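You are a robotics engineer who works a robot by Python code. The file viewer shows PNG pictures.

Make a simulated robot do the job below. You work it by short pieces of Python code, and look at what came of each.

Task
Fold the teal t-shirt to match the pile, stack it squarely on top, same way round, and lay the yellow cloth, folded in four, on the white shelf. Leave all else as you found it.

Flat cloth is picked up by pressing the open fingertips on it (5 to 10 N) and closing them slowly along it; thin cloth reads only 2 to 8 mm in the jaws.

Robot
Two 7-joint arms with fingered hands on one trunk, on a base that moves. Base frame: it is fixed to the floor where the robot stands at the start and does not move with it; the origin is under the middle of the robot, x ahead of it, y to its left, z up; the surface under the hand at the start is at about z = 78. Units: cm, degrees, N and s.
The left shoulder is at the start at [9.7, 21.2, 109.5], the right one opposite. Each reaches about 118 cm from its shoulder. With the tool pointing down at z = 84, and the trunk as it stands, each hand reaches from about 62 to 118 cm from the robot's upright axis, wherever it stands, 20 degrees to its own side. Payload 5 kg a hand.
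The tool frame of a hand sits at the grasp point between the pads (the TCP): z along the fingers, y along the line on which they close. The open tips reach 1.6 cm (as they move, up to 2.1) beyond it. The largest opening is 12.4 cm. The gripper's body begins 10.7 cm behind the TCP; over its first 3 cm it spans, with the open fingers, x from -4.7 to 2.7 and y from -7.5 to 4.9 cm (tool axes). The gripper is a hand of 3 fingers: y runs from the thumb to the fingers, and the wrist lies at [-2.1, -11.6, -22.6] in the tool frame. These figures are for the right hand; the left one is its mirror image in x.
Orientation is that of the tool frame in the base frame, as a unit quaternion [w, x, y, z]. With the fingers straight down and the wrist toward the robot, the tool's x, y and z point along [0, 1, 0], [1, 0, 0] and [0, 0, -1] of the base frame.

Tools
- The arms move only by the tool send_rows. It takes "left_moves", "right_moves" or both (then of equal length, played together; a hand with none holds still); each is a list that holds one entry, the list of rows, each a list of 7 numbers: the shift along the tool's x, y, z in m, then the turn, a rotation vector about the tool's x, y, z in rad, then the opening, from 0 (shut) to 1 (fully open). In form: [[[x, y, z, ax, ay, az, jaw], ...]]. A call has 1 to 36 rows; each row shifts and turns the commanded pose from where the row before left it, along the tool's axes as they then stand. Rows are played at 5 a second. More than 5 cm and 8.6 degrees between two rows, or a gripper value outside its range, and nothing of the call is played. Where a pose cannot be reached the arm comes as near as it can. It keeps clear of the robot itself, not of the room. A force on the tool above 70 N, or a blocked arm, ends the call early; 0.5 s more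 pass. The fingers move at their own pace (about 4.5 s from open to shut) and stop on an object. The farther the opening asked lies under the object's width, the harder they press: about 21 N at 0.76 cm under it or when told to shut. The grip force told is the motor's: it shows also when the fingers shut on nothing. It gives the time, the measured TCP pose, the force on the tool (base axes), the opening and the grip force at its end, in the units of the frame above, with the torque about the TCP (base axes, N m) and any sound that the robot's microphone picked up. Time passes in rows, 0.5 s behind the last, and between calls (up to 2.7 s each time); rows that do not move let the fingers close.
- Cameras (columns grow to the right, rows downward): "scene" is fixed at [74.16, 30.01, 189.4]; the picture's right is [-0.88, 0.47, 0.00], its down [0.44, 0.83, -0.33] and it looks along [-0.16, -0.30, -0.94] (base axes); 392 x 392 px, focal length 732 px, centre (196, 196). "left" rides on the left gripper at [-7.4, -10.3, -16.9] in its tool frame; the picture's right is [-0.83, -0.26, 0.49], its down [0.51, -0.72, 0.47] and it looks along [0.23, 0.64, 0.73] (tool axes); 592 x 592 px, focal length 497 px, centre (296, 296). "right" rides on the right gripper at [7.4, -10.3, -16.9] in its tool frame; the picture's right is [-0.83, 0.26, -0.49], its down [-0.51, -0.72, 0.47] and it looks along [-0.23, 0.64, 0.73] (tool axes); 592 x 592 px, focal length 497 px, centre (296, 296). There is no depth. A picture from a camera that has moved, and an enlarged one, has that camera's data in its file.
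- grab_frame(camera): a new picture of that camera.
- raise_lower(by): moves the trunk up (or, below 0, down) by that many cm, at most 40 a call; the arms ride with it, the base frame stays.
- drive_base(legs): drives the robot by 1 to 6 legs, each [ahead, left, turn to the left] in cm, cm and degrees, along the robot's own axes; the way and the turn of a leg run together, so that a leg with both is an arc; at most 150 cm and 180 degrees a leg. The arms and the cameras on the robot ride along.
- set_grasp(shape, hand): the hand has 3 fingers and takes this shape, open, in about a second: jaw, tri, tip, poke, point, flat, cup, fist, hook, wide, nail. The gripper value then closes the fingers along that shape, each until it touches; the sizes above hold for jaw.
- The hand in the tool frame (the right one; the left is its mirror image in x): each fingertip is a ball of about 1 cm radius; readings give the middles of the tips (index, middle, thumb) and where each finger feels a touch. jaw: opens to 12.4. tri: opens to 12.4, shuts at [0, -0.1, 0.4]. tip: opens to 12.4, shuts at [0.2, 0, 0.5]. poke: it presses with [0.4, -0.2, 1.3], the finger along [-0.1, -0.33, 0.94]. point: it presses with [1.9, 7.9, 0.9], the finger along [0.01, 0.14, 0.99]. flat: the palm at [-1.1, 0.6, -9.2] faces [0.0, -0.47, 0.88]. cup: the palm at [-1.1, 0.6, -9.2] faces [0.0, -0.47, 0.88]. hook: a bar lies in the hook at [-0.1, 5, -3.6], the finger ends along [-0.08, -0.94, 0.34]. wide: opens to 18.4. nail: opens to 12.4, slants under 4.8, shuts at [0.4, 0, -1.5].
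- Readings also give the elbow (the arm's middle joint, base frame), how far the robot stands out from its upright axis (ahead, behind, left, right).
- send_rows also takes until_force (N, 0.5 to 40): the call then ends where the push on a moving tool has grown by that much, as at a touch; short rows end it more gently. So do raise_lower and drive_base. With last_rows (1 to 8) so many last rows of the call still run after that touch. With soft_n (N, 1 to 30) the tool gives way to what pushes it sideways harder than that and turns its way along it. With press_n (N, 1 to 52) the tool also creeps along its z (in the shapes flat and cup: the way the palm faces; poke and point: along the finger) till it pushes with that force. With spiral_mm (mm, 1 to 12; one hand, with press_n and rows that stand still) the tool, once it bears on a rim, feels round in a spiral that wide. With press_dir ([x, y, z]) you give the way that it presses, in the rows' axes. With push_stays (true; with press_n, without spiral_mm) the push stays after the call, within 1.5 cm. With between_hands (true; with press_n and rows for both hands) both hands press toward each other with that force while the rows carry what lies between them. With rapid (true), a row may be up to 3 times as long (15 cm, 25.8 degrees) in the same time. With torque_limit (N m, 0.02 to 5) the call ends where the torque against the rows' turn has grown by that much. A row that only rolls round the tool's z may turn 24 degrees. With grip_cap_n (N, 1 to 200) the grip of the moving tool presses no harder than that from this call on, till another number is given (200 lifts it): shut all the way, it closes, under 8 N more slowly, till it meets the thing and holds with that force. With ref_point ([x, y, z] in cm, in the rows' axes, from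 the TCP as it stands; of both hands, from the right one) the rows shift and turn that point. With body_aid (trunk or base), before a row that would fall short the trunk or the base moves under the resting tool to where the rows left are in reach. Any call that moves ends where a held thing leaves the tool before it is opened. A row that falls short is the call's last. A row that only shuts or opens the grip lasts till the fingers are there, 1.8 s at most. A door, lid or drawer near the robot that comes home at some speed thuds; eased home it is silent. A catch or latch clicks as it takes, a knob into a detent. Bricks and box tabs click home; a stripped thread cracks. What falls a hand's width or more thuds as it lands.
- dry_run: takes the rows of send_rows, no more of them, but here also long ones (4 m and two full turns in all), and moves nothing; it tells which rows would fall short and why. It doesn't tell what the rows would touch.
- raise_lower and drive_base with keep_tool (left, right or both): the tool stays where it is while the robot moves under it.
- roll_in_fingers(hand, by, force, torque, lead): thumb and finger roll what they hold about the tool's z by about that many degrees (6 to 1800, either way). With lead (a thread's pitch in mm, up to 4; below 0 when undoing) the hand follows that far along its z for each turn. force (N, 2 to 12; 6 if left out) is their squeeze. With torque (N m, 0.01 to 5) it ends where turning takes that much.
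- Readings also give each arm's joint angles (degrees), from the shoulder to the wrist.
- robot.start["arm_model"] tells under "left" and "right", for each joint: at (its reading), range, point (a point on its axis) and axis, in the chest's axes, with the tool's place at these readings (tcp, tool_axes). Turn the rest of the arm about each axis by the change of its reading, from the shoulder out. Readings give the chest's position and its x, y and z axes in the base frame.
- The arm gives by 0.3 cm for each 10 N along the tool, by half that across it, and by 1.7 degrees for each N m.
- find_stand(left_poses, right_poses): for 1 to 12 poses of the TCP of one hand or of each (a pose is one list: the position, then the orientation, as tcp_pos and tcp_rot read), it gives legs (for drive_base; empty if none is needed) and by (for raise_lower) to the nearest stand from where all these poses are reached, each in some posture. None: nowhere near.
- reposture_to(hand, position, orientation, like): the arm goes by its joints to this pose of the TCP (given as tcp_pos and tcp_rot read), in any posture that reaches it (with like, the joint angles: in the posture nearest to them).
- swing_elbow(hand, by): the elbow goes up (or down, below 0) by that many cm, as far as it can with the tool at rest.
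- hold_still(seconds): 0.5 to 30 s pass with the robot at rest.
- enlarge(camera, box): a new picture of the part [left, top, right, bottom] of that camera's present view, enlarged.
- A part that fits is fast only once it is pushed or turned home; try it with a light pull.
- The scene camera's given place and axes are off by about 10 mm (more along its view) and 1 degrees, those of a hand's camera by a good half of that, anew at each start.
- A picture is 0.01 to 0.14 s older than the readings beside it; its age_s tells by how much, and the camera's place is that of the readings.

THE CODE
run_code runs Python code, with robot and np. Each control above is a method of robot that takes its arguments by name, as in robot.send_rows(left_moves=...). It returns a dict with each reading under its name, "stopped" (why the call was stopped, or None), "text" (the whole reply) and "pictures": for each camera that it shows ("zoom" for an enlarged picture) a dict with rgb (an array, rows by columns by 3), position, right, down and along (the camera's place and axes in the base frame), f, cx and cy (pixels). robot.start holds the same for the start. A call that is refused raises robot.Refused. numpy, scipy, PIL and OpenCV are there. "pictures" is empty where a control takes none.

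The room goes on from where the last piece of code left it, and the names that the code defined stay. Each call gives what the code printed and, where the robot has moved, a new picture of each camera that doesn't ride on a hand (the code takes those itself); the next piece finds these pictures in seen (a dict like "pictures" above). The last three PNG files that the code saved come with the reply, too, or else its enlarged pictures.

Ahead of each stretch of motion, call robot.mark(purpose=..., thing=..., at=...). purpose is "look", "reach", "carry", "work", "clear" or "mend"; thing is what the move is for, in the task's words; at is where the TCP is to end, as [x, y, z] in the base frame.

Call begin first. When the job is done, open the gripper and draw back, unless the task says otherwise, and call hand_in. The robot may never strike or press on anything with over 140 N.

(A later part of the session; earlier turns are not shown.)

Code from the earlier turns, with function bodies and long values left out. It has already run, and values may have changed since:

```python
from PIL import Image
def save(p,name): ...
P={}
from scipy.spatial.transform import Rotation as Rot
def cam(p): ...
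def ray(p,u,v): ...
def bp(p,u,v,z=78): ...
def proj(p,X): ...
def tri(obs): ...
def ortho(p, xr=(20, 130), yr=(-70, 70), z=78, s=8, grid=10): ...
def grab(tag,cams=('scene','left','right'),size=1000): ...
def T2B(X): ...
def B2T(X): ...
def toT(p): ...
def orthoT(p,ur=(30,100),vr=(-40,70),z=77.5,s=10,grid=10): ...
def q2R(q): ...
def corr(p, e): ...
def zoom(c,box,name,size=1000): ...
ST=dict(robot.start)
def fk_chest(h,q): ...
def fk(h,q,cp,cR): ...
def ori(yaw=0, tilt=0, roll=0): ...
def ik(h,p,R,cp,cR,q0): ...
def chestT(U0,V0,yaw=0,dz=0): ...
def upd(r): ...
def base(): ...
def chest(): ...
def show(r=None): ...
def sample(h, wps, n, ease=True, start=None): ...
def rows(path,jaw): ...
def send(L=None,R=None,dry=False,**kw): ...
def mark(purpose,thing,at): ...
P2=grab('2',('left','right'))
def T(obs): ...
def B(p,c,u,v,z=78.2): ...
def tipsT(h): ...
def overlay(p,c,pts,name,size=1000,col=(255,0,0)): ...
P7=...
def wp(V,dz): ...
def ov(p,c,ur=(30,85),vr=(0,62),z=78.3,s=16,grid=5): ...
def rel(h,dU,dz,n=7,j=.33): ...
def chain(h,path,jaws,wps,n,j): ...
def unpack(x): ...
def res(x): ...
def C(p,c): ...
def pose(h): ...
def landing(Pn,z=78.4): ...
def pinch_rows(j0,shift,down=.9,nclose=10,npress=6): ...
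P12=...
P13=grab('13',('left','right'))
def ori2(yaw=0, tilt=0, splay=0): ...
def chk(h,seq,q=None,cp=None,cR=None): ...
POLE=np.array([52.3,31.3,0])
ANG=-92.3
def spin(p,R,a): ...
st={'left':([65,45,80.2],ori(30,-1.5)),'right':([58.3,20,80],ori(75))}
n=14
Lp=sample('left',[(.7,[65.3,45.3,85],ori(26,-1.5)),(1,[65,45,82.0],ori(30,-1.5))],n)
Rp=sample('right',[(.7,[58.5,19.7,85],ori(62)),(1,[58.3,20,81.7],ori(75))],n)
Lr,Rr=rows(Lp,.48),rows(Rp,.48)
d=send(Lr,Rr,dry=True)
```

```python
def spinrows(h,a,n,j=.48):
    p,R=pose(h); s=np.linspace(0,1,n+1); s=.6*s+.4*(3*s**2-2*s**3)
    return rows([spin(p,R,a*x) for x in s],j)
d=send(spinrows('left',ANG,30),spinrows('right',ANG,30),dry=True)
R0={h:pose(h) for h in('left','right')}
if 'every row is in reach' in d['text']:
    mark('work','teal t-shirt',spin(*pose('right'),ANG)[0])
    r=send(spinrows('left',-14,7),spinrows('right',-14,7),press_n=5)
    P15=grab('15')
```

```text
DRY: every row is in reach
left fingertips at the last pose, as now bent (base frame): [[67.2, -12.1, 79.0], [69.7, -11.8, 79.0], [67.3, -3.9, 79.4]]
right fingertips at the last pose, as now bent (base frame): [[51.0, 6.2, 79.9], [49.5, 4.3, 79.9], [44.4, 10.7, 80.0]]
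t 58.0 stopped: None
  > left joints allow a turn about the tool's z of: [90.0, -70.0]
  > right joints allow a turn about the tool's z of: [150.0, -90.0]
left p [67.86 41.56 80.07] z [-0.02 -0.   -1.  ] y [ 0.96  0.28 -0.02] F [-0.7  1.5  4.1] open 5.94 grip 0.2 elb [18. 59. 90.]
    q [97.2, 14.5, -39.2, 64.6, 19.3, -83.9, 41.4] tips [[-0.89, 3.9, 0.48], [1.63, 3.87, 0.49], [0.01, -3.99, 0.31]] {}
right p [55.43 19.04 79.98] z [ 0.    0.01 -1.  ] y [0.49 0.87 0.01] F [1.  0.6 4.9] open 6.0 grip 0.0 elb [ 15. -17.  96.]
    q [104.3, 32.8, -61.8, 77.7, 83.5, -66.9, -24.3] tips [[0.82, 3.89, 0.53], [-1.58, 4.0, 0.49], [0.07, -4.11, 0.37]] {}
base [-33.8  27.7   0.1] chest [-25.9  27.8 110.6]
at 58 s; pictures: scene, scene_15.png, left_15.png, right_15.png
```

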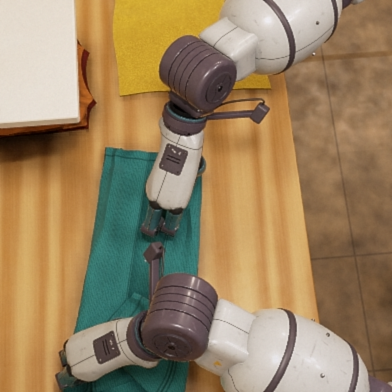

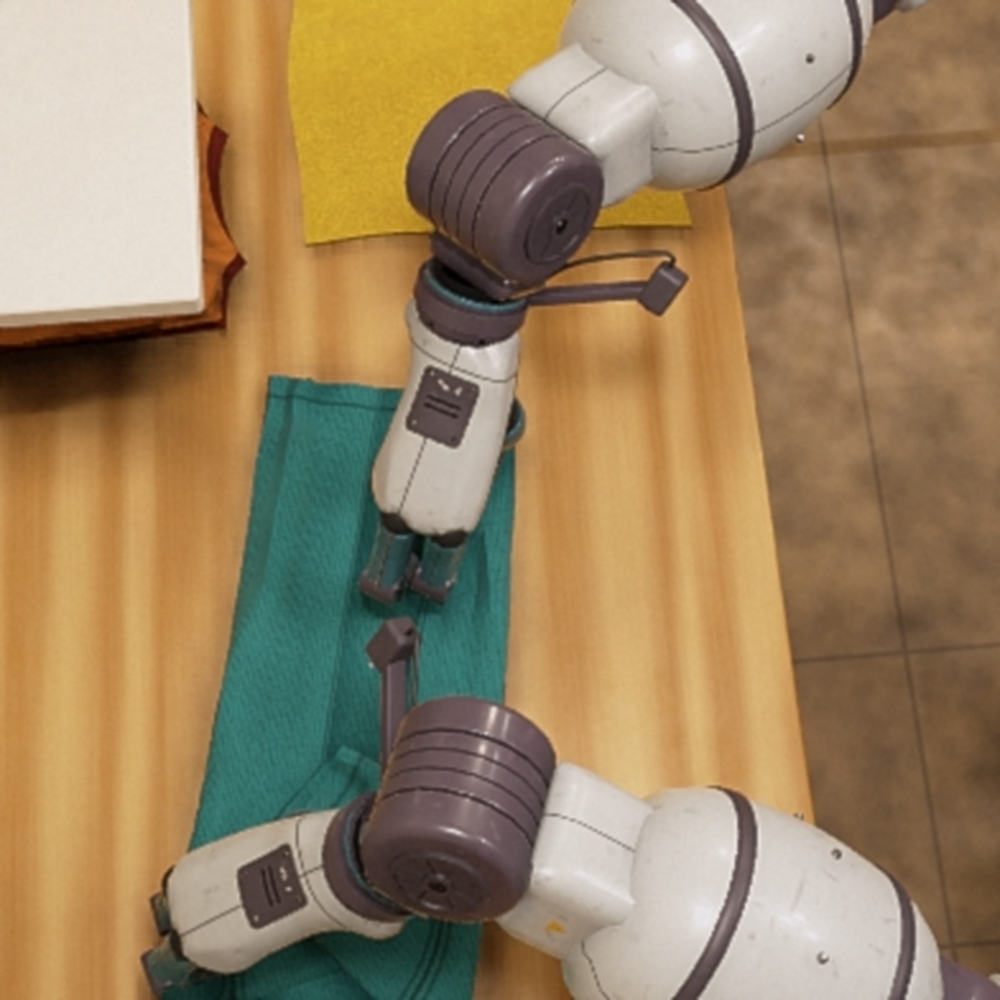

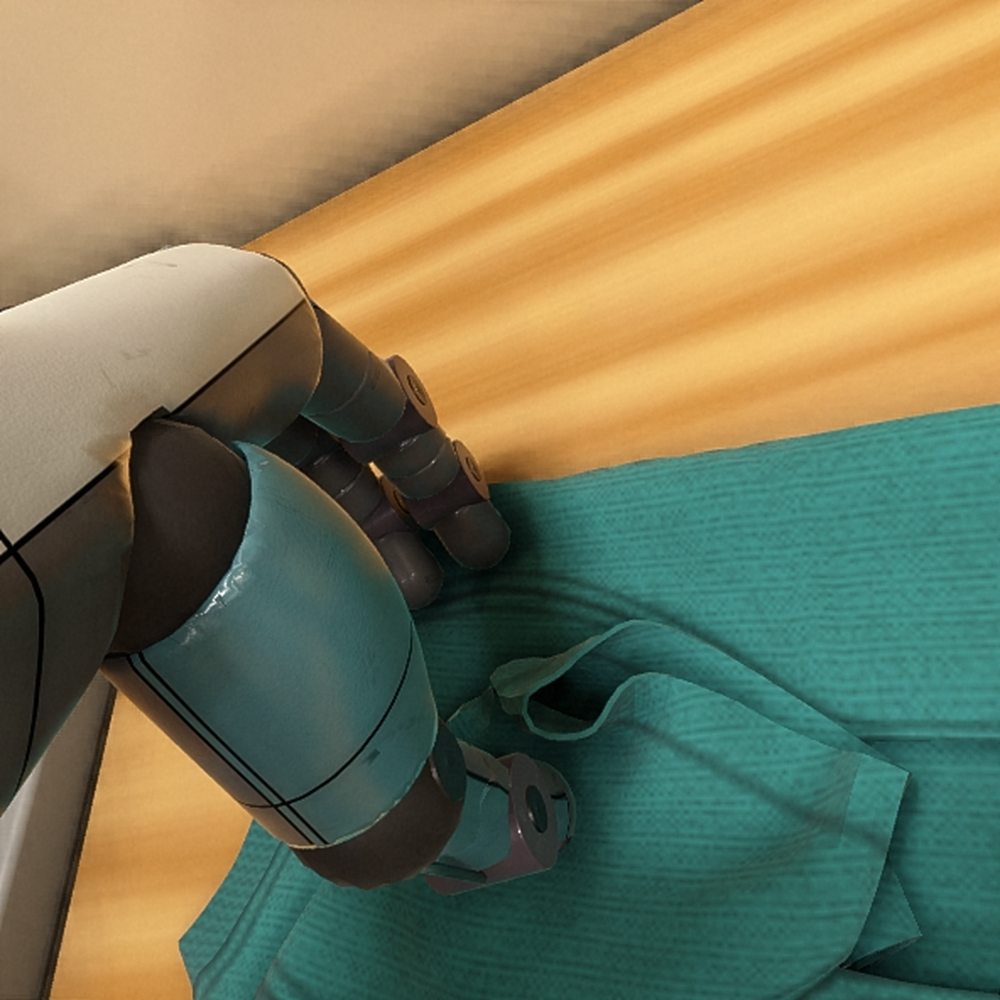

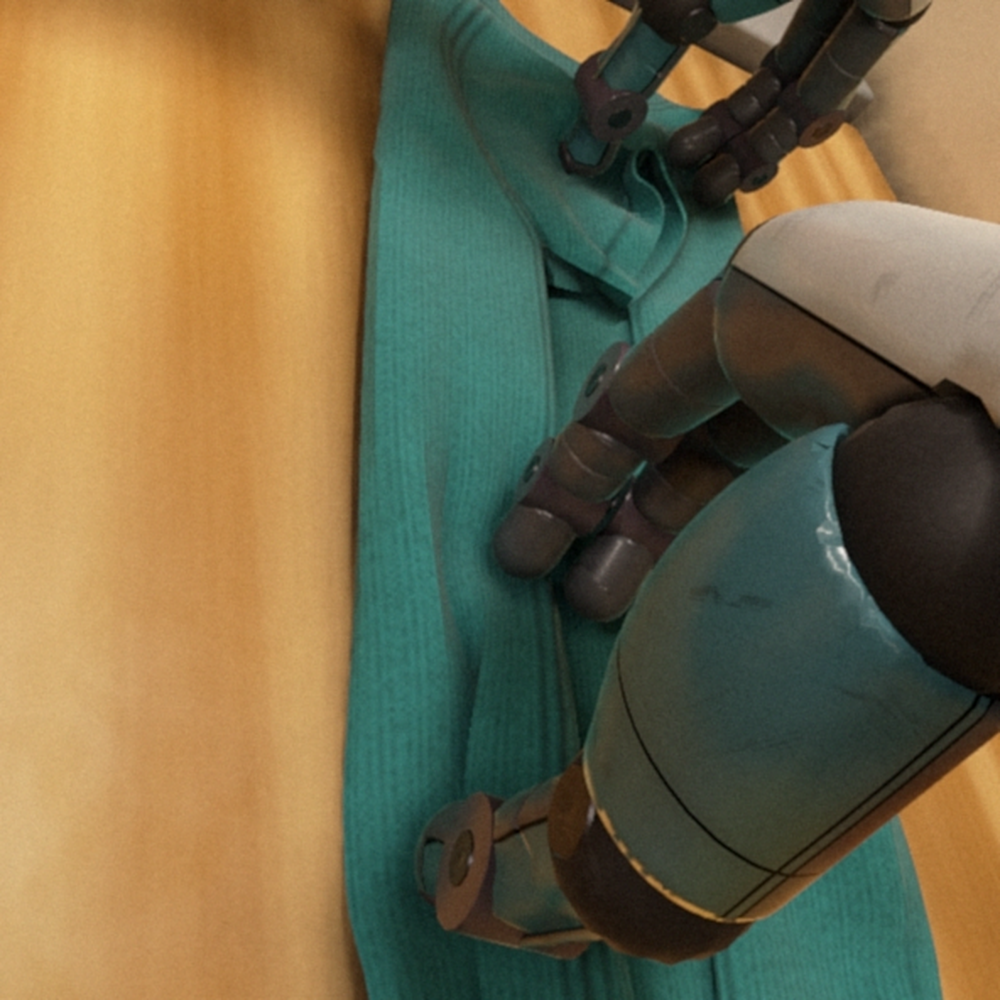

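```python
r=send(spinrows('left',ANG+14,28),spinrows('right',ANG+14,28),press_n=5)
P16=grab('16')
```

```text
t 64.1 stopped: None
  > left joints allow a turn about the tool's z of: [0.0, -30.0]
  > right joints allow a turn about the tool's z of: [0.0, -150.0]
left p [65.43 18.2  80.06] z [-0.01  0.01 -1.  ] y [ 0.47 -0.88 -0.02] F [0.9 0.8 4.4] open 5.94 grip 0.2 elb [22. 46. 95.]
    q [105.1, -1.5, -36.1, 40.3, 55.9, -74.2, -38.2] tips [[-0.76, 4.0, 0.48], [1.54, 3.93, 0.64], [0.0, -4.11, 0.36]] {}
right p [40.98 25.63 79.74] z [ 0.01  0.   -1.  ] y [ 0.95 -0.3   0.01] F [ 0.1 -1.4  5.4] open 5.94 grip 0.1 elb [ 15. -13.  90.]
    q [96.6, 27.8, -64.0, 112.1, 30.1, -106.3, 79.9] tips [[0.88, 3.9, 0.48], [-1.58, 4.0, 0.49], [0.07, -4.11, 0.37]] {}
base [-33.8  27.7   0.1] chest [-25.9  27.8 110.6]
at 64 s; pictures: scene, scene_16.png, left_16.png, right_16.png
```

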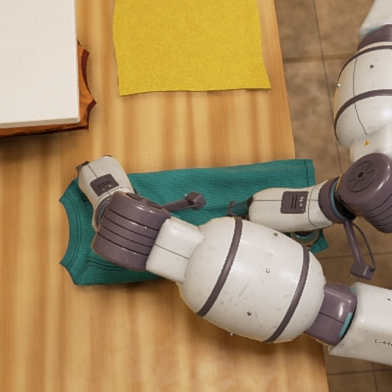

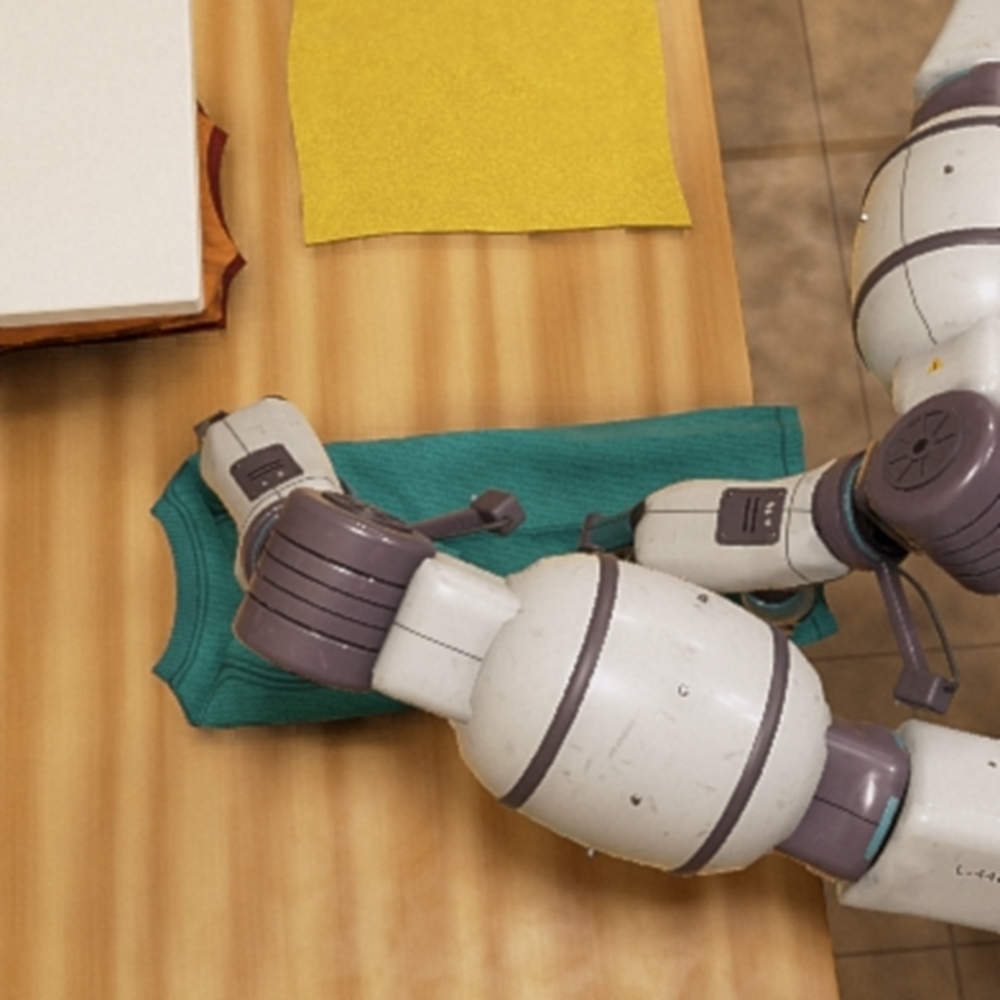

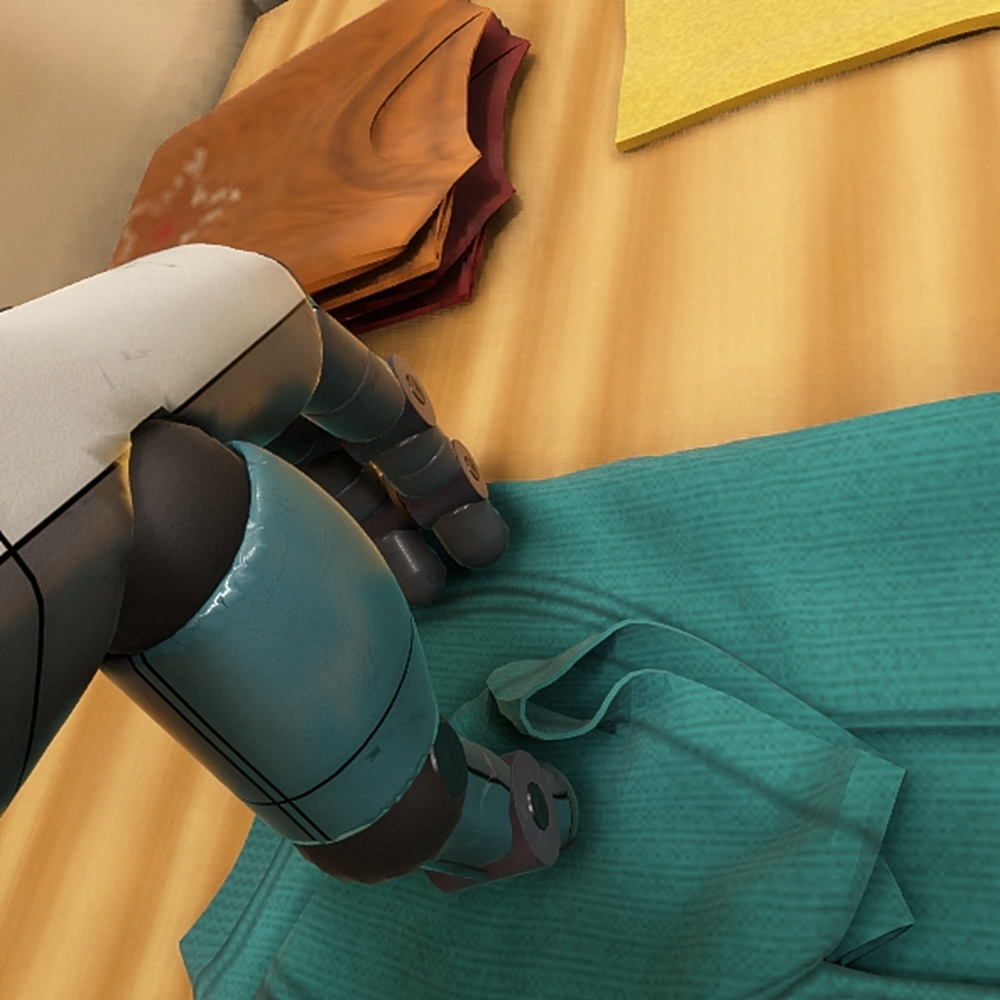

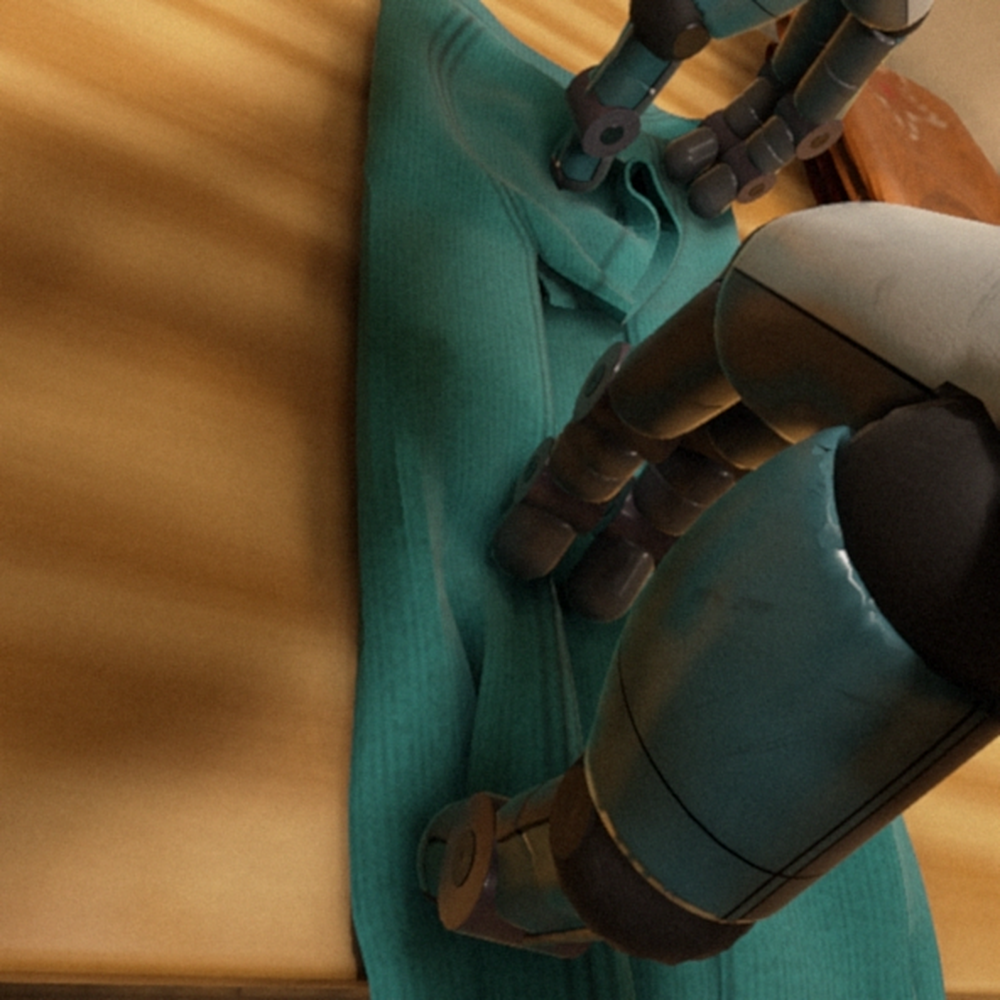

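```python
mark('reach','teal t-shirt',[28.5,16,79])
n=30
pl,Rl=pose('left'); pr,Rr_=pose('right')
Lp=sample('left',[(.12,pl+[0,.5,4.5],Rl),(.4,[53,27,87],ori2(-28,8,-6)),(.72,[34,27,87],ori2(0,42,-15)),(1,[28.5,26,79.3],ori2(0,75,-15))],n)
Rp=sample('right',[(.12,pr+[0,-.5,4.5],Rr_),(.4,[38,15,86.5],ori2(0,15,8)),(.72,[31,15,85],ori2(0,45,15)),(1,[28.5,15.8,79.3],ori2(0,75,15))],n)
Lr,Rr=rows(Lp,.48),rows(Rp,.48)
d=send(Lr,Rr,dry=True)
if 'every row is in reach' in d['text']:
    r=send(Lr,Rr); P17=grab('17',('left','right')); P17['scene']=robot.grab_frame(camera='scene')['pictures']['scene']
    Image.fromarray(ov(P17['scene'],'scene',(22,82),(-5,45),z=78.8,s=18)).save('o_s.png')
```

```text
DRY: every row is in reach
left fingertips at the last pose, as now bent (base frame): [[37.3, 12.2, 82.6], [38.7, 14.0, 82.4], [35.8, 13.7, 74.9]]
right fingertips at the last pose, as now bent (base frame): [[33.8, 4.2, 83.3], [33.5, 1.7, 83.2], [31.7, 4.0, 75.5]]
t 71.0 stopped: None
  > left joints allow a turn about the tool's z of: [280.0, -20.0]
  > right joints allow a turn about the tool's z of: [200.0, -80.0]
left p [28.53 26.1  79.18] z [ 0.93 -0.26 -0.25] y [ 0.26 -0.    0.96] F [-0.4  0.4  0.3] open 5.94 grip 0.1 elb [-32.  57.  63.]
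    q [22.9, 11.6, -28.8, 125.3, -101.1, -18.1, 102.6] tips [[-0.76, 4.0, 0.48], [1.54, 3.93, 0.64], [0.0, -4.11, 0.36]] {}
right p [28.49 15.84 79.01] z [ 0.93  0.26 -0.25] y [0.26 0.   0.97] F [-0.2  0.3  0. ] open 5.94 grip 0.0 elb [-16. -31.  81.]
    q [49.0, 55.1, -59.6, 129.3, -83.6, -57.6, 116.2] tips [[0.84, 3.93, 0.5], [-1.58, 4.0, 0.49], [0.01, -4.04, 0.34]] {}
base [-33.8  27.7   0.1] chest [-25.9  27.8 110.6]
at 71 s; pictures: scene, left_17.png, right_17.png, o_s.png
```

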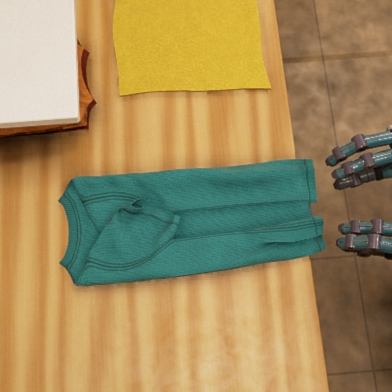

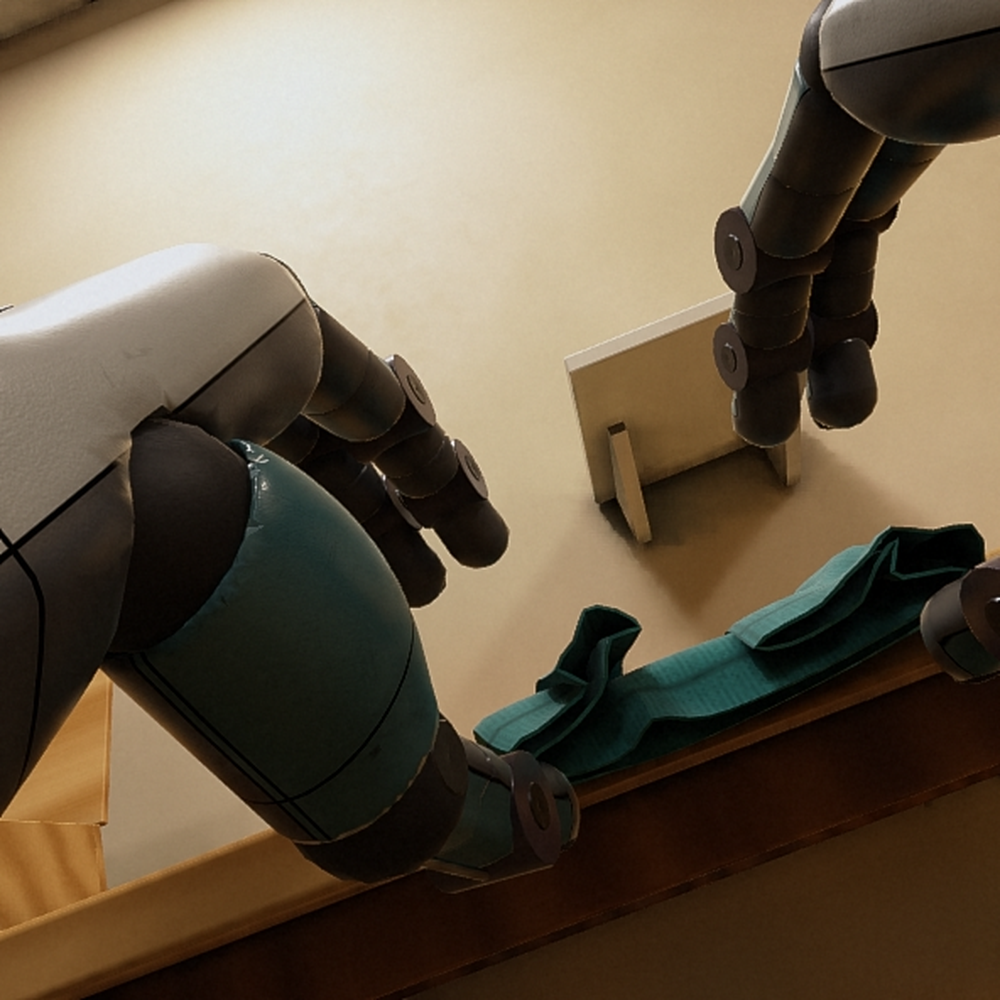

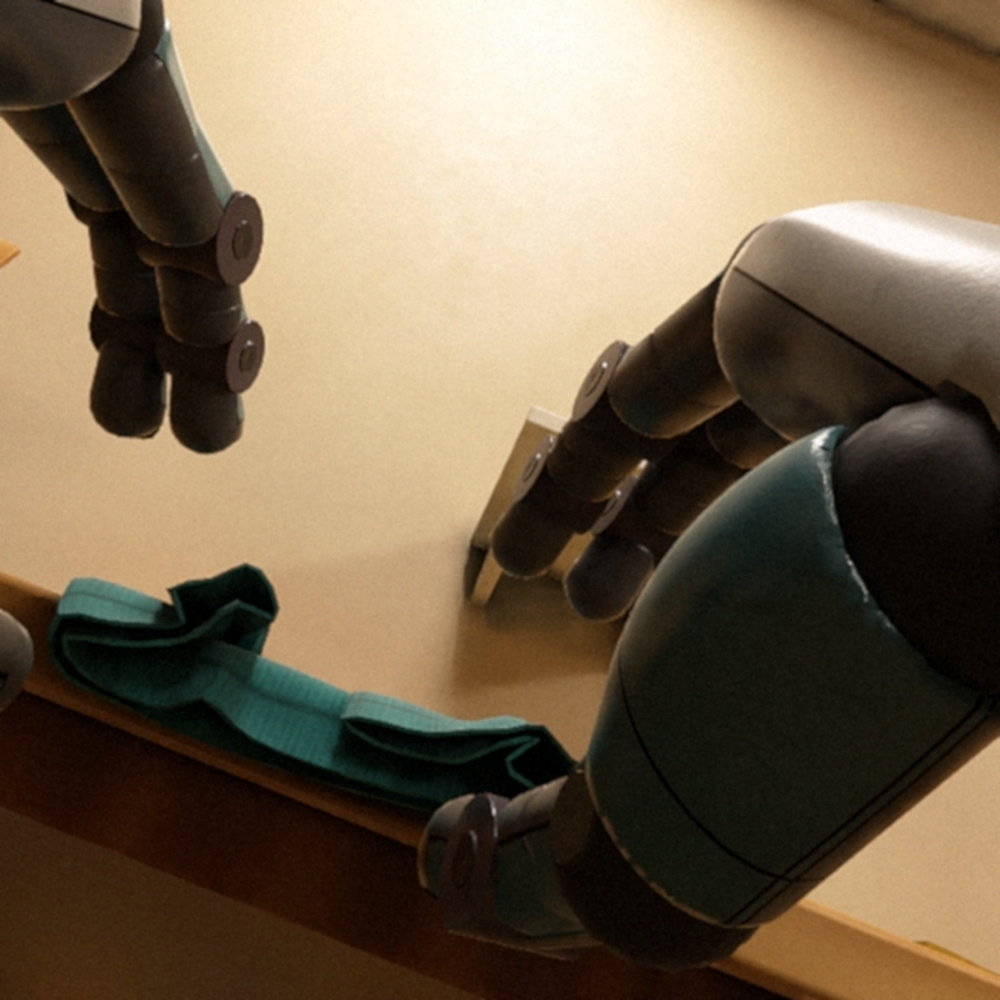

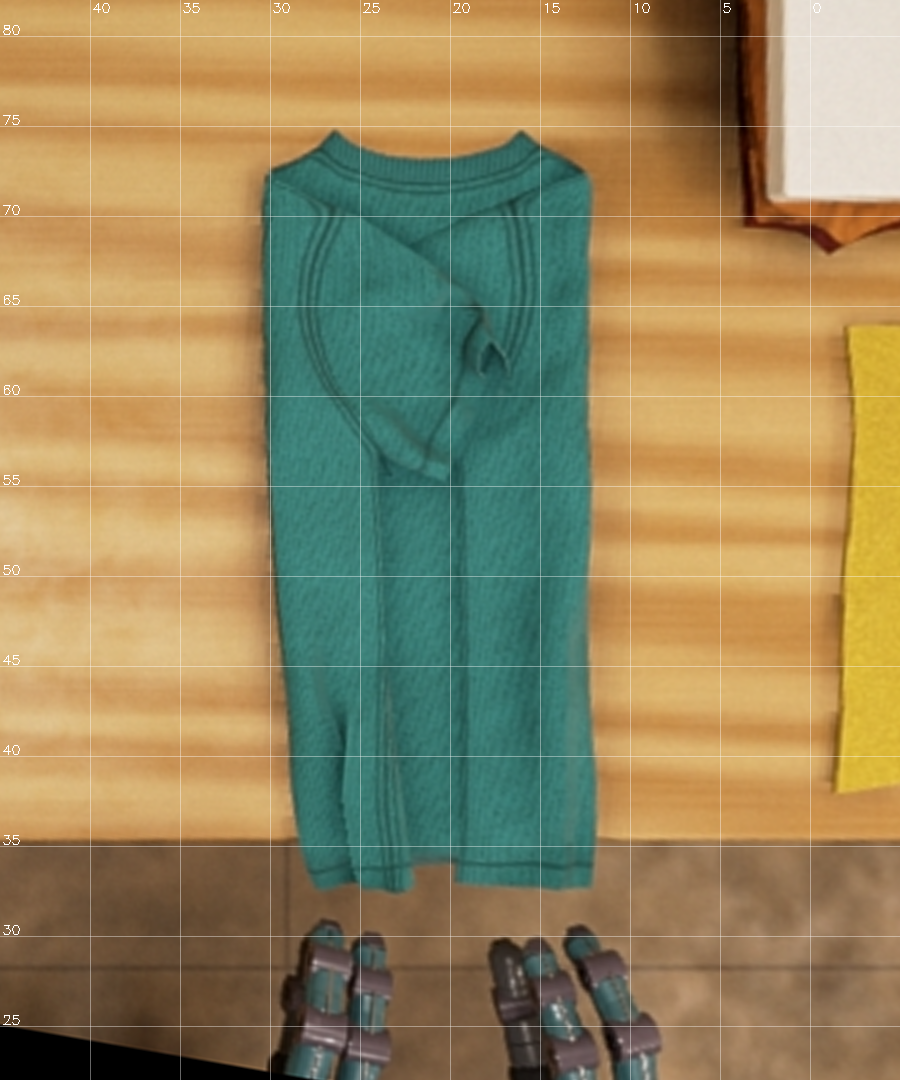

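```python
ZL=zoom('left',[270,270,592,592],'z1.png'); ZR=zoom('right',[0,250,342,592],'z2.png')
Lc,Rc=P17['left'],P17['right']
for nm,(a,b) in {'flap1 tip':((745,645),(346,727)),'flap2 top':((598,606),(247,565)),'flap2 edge':((641,628),(277,607)),'bump':((657,718),(205,702)),'leftfold':((476,735),(53,640)),'pleat1':((895,545),(533,738)),'pleat1b':((892,572),(508,762))}.items():
    print(nm,T([(Lc,'left',*a),(Rc,'right',*b)]))
def onU(p,c,u,v,U):
    s_=p['rgb'].shape[0]/1000; o,w=ray(C(p,c),u*s_,v*s_); return (o+w*(U-o[0])/w[0]).round(1)
print('table edge',[onU(Lc,'left',u,v,35.3) for u,v in[(0,930),(0,1000),(270,830),(330,905),(700,762),(900,686)]])
print('table edge R',[onU(Rc,'right',u,v,35.3) for u,v in[(0,572),(0,685),(300,803),(805,902),(722,962)]])
print('hem low',[onU(Lc,'left',u,v,34.2) for u,v in[(575,778),(690,745),(800,697),(870,655)]],[onU(Rc,'right',u,v,34.2) for u,v in[(70,678),(150,718),(270,768),(420,810)]])
print('braces',[onU(Lc,'left',u,v,94) for u,v in[(641,544),(652,539),(789,487),(799,483),(596,502)]])
def onZ(p,c,u,v,z): return B(p,c,u,v,z)
print('brace front',[onZ(Lc,'left',u,v,109.5) for u,v in[(609,427),(624,422),(568,372),(728,308)]])
```

```text
flap1 tip (array([31.1, 19.4, 77.3]), array([0.18, 0.18]))
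flap2 top (array([28.7, 22.8, 79.4]), array([0.03, 0.03]))
flap2 edge (array([29.7, 21.9, 78.8]), array([0.16, 0.16]))
bump (array([29.6, 22.5, 76.3]), array([0.01, 0.01]))
leftfold (array([31.6, 27.1, 77.3]), array([0.62, 0.62]))
pleat1 (array([29.3, 15.2, 78.2]), array([0.04, 0.04]))
pleat1b (array([29.4, 15.5, 77.5]), array([0.09, 0.09]))
table edge [array([35.3, 44.9, 78.2]), array([35.3, 45.1, 76.2]), array([35.3, 35.3, 78.2]), array([35.3, 33.9, 75.3]), array([35.3, 21.5, 75.4]), array([35.3, 14.9, 75.4])]
table edge R [array([35.3, 30.7, 78.5]), array([35.3, 29. , 75.6]), array([35.3, 20. , 75.4]), array([35.3,  4.8, 77.7]), array([35.3,  7. , 75.3])]
hem low [array([34.2, 25.2, 76.2]), array([34.2, 21.6, 75.9]), array([34.2, 18. , 76.1]), array([34.2, 15.6, 76.5])] [array([34.2, 27. , 76.3]), array([34.2, 24.5, 76. ]), array([34.2, 21. , 75.9]), array([34.2, 16.8, 76.2])]
braces [array([ 94. ,  13.4, 102.6]), array([ 94. ,  12.1, 102.7]), array([ 94. ,  -3.5, 102.6]), array([ 94. ,  -4.7, 102.6]), array([ 94. ,  16.1, 109. ])]
brace front [array([ 78.9,  13.5, 109.5]), array([ 79.1,  11.9, 109.5]), array([ 66.9,  16.3, 109.5]), array([ 66.7,   2.4, 109.5])]
at 71 s; pictures: z1.png, z2.png
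```

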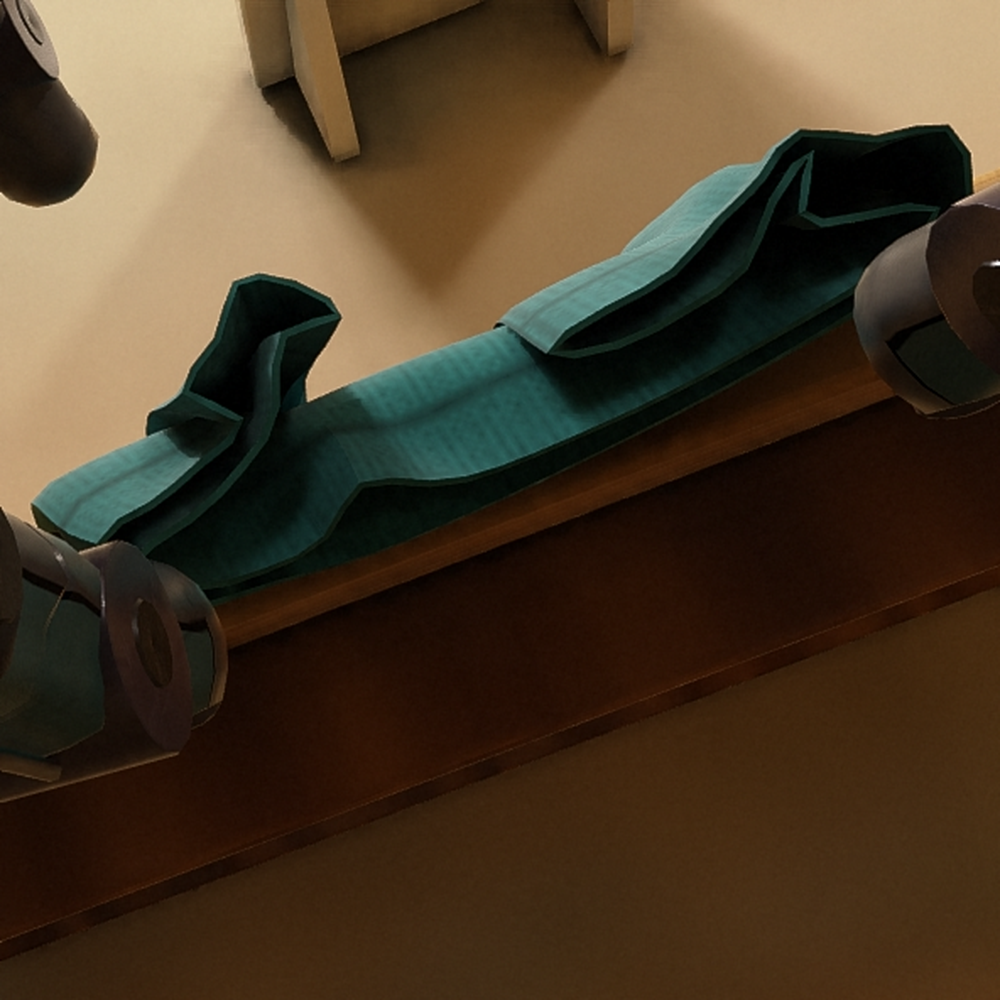

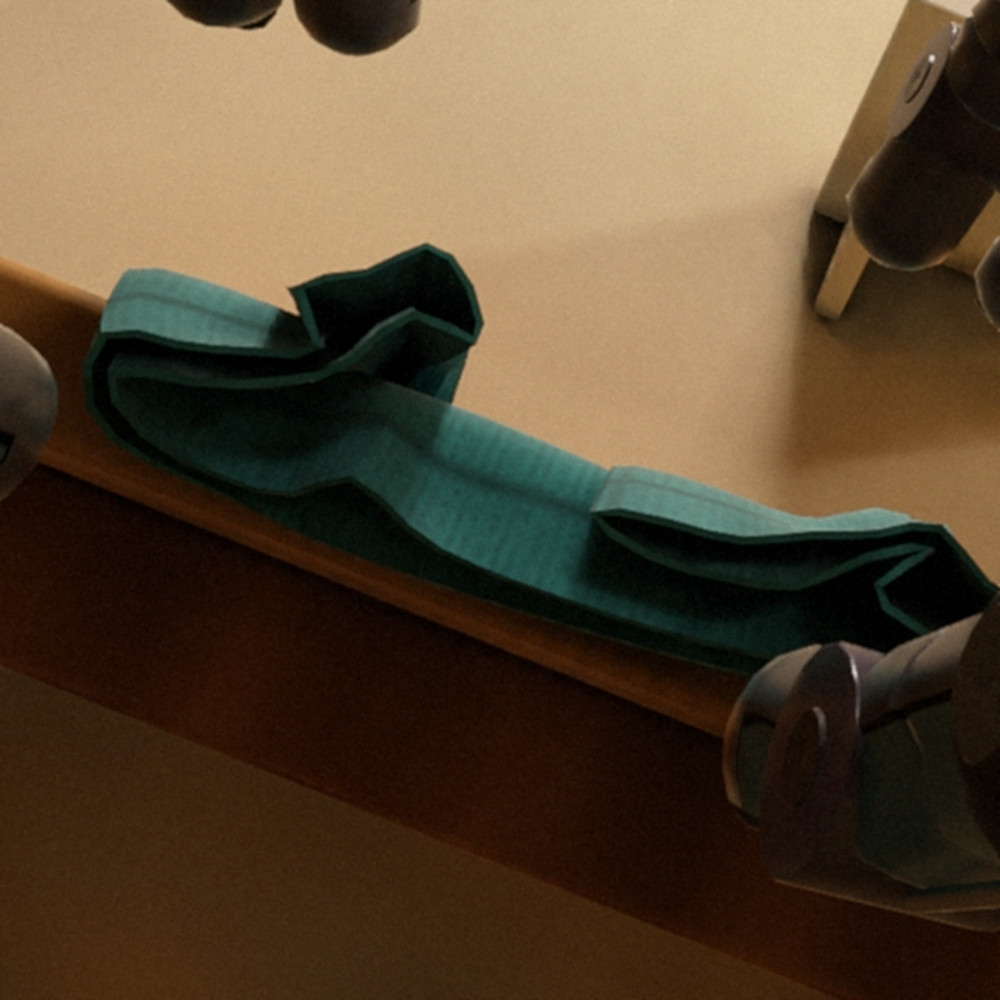

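```python
mark('reach','teal t-shirt',[34.6,14.4,78.3])
n=8
Lp=sample('left',[(.4,[30.5,25.7,78.3],ori2(0,75,-15)),(1,[34.3,25.6,78.25],ori2(0,75,-15))],n)
Rp=sample('right',[(.4,[30.5,14.7,78.3],ori2(0,75,15)),(1,[34.6,14.4,78.25],ori2(0,75,15))],n)
r=send(rows(Lp,.48),rows(Rp,.48),until_force=5)
P18=grab('18',('left','right')); Zs=zoom('scene',[260,140,380,260],'z1.png')
print(tipsT('left').round(1),tipsT('right').round(1))
```

```text
t 74.1 stopped: None
  > left joints allow a turn about the tool's z of: [280.0, -30.0]
  > right joints allow a turn about the tool's z of: [200.0, -80.0]
left p [34.38 25.64 78.23] z [ 0.93 -0.26 -0.25] y [ 0.26 -0.    0.96] F [-0.7  0.2  0. ] open 5.94 grip 0.2 elb [-25.  58.  62.]
    q [30.9, 12.7, -30.2, 118.6, -97.0, -20.4, 102.7] tips [[-0.76, 4.0, 0.48], [1.54, 3.93, 0.64], [0.0, -4.11, 0.36]] {}
right p [34.71 14.4  78.21] z [ 0.93  0.26 -0.25] y [0.26 0.   0.97] F [-0.4  0.4 -0.1] open 5.94 grip 0.1 elb [-13. -30.  81.]
    q [53.5, 53.5, -58.0, 122.4, -82.0, -53.6, 120.7] tips [[0.84, 3.93, 0.5], [-1.58, 4.0, 0.49], [0.01, -4.04, 0.34]] {}
base [-33.8  27.7   0.1] chest [-25.8  27.8 110.6]
[[35.7 24.8 82. ]
 [36.4 27.  81.8]
 [33.6 25.6 74.2]] [[36.  15.4 81.9]
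 [36.6 13.  81.9]
 [34.  14.5 74.2]]
at 74 s; pictures: scene, left_18.png, right_18.png, z1.png
```

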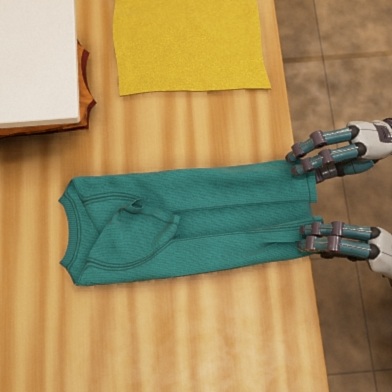

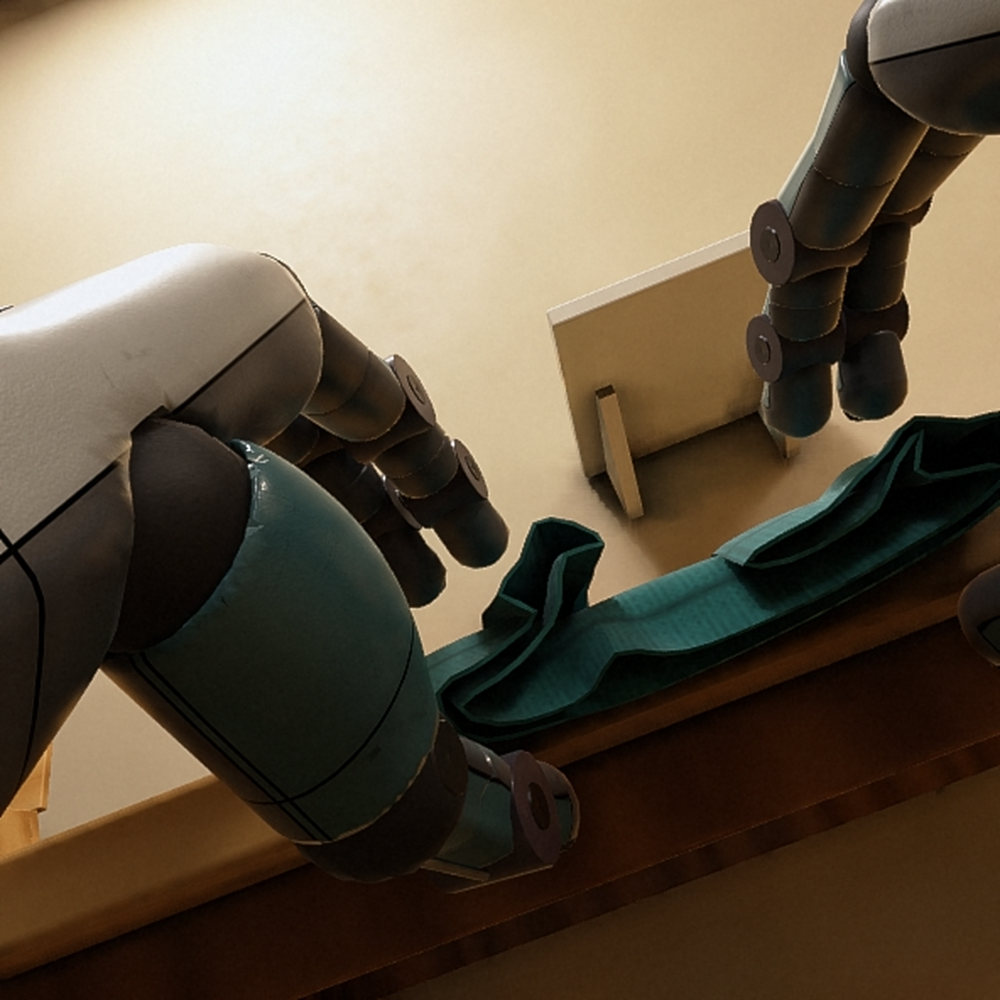

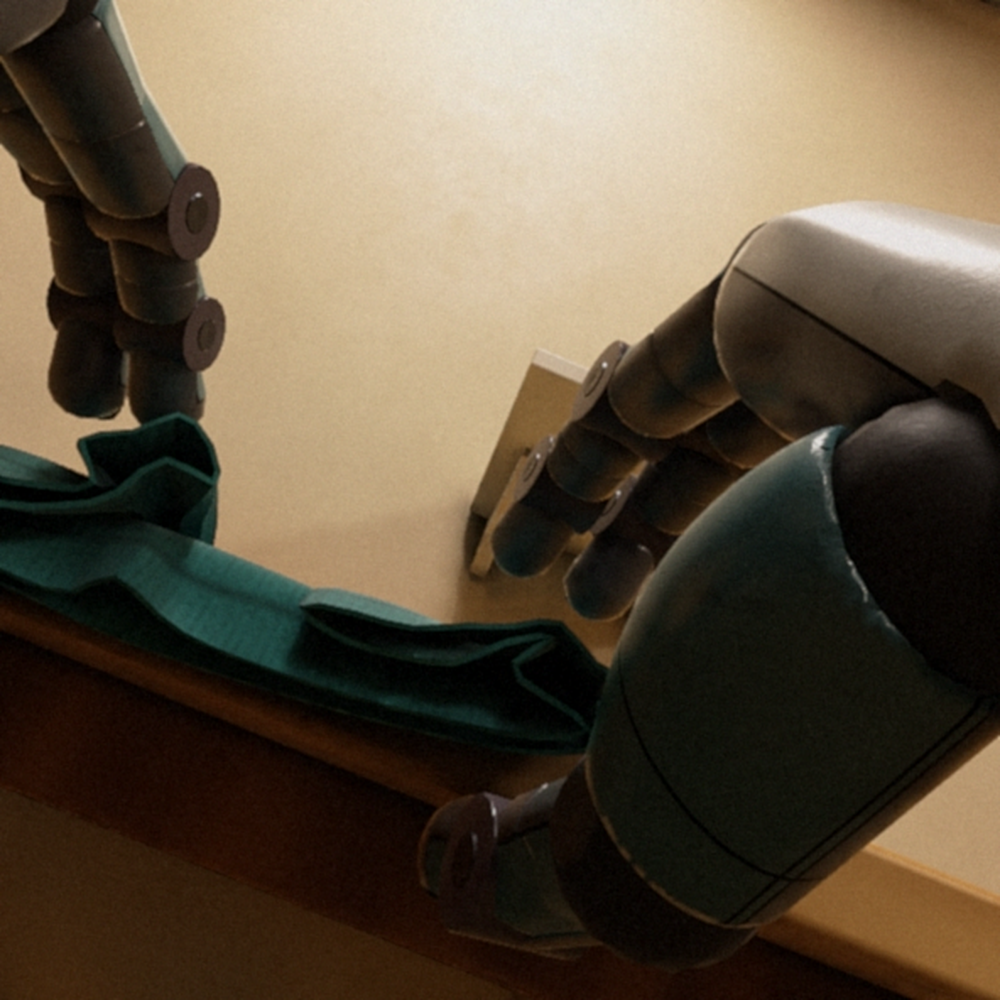

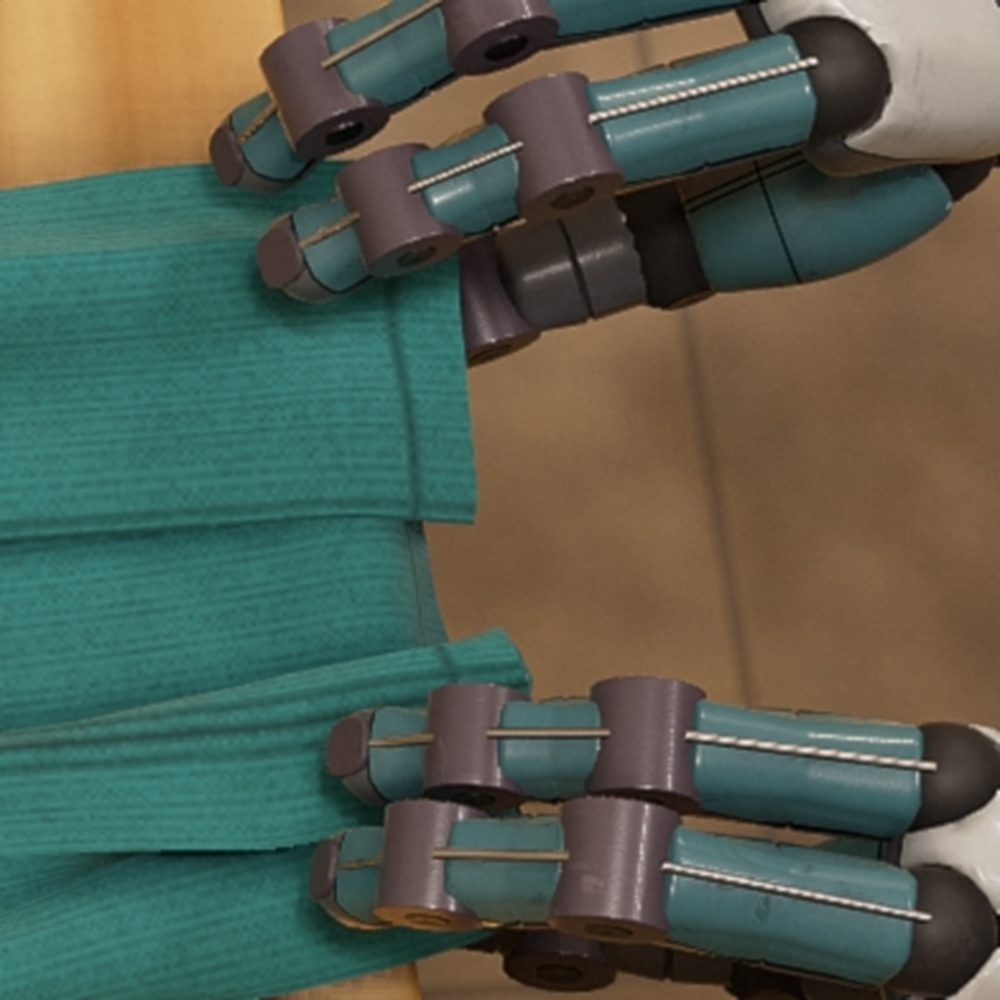

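```python
mark('work','teal t-shirt',[34,14.4,78.4])
def closing(h,d,j0,n=12):
    p,R=pose(h); path=sample(h,[(1,p+d,R)],n,ease=False); path+=[path[-1]]*3
    return rows(path,list(np.linspace(j0,0,n+1)[1:])+[0]*3)
r=send(closing('left',[-.65,0,.15],.48),closing('right',[-.75,0,.15],.48))
P19=grab('19',('left','right')); Zs=zoom('scene',[260,140,380,260],'z1.png')
```

```text
t 81.7 stopped: None
  > left joints allow a turn about the tool's z of: [280.0, -20.0]
  > right joints allow a turn about the tool's z of: [200.0, -80.0]
left p [33.58 25.73 78.68] z [ 0.93 -0.26 -0.25] y [0.26 0.   0.97] F [-1.3 -0.1  3.7] open 0.48 grip 21.2 elb [-25.  58.  62.]
    q [30.3, 13.2, -30.5, 119.6, -97.5, -20.8, 103.1] tips [[-0.79, 1.07, 0.36], [1.58, 1.03, 0.29], [-0.06, -0.97, 0.34]] {}
right p [33.9  14.45 78.42] z [ 0.93  0.26 -0.25] y [0.26 0.   0.97] F [-0.2  0.7  0.4] open 0.78 grip 8.9 elb [-14. -30.  81.]
    q [52.8, 53.9, -58.0, 123.4, -82.1, -54.1, 120.2] tips [[0.88, 1.21, 0.43], [-1.53, 1.23, 0.25], [-0.02, -0.89, 0.14]] {}
base [-33.8  27.7   0.1] chest [-25.9  27.8 110.6]
at 82 s; pictures: scene, left_19.png, right_19.png, z1.png
```

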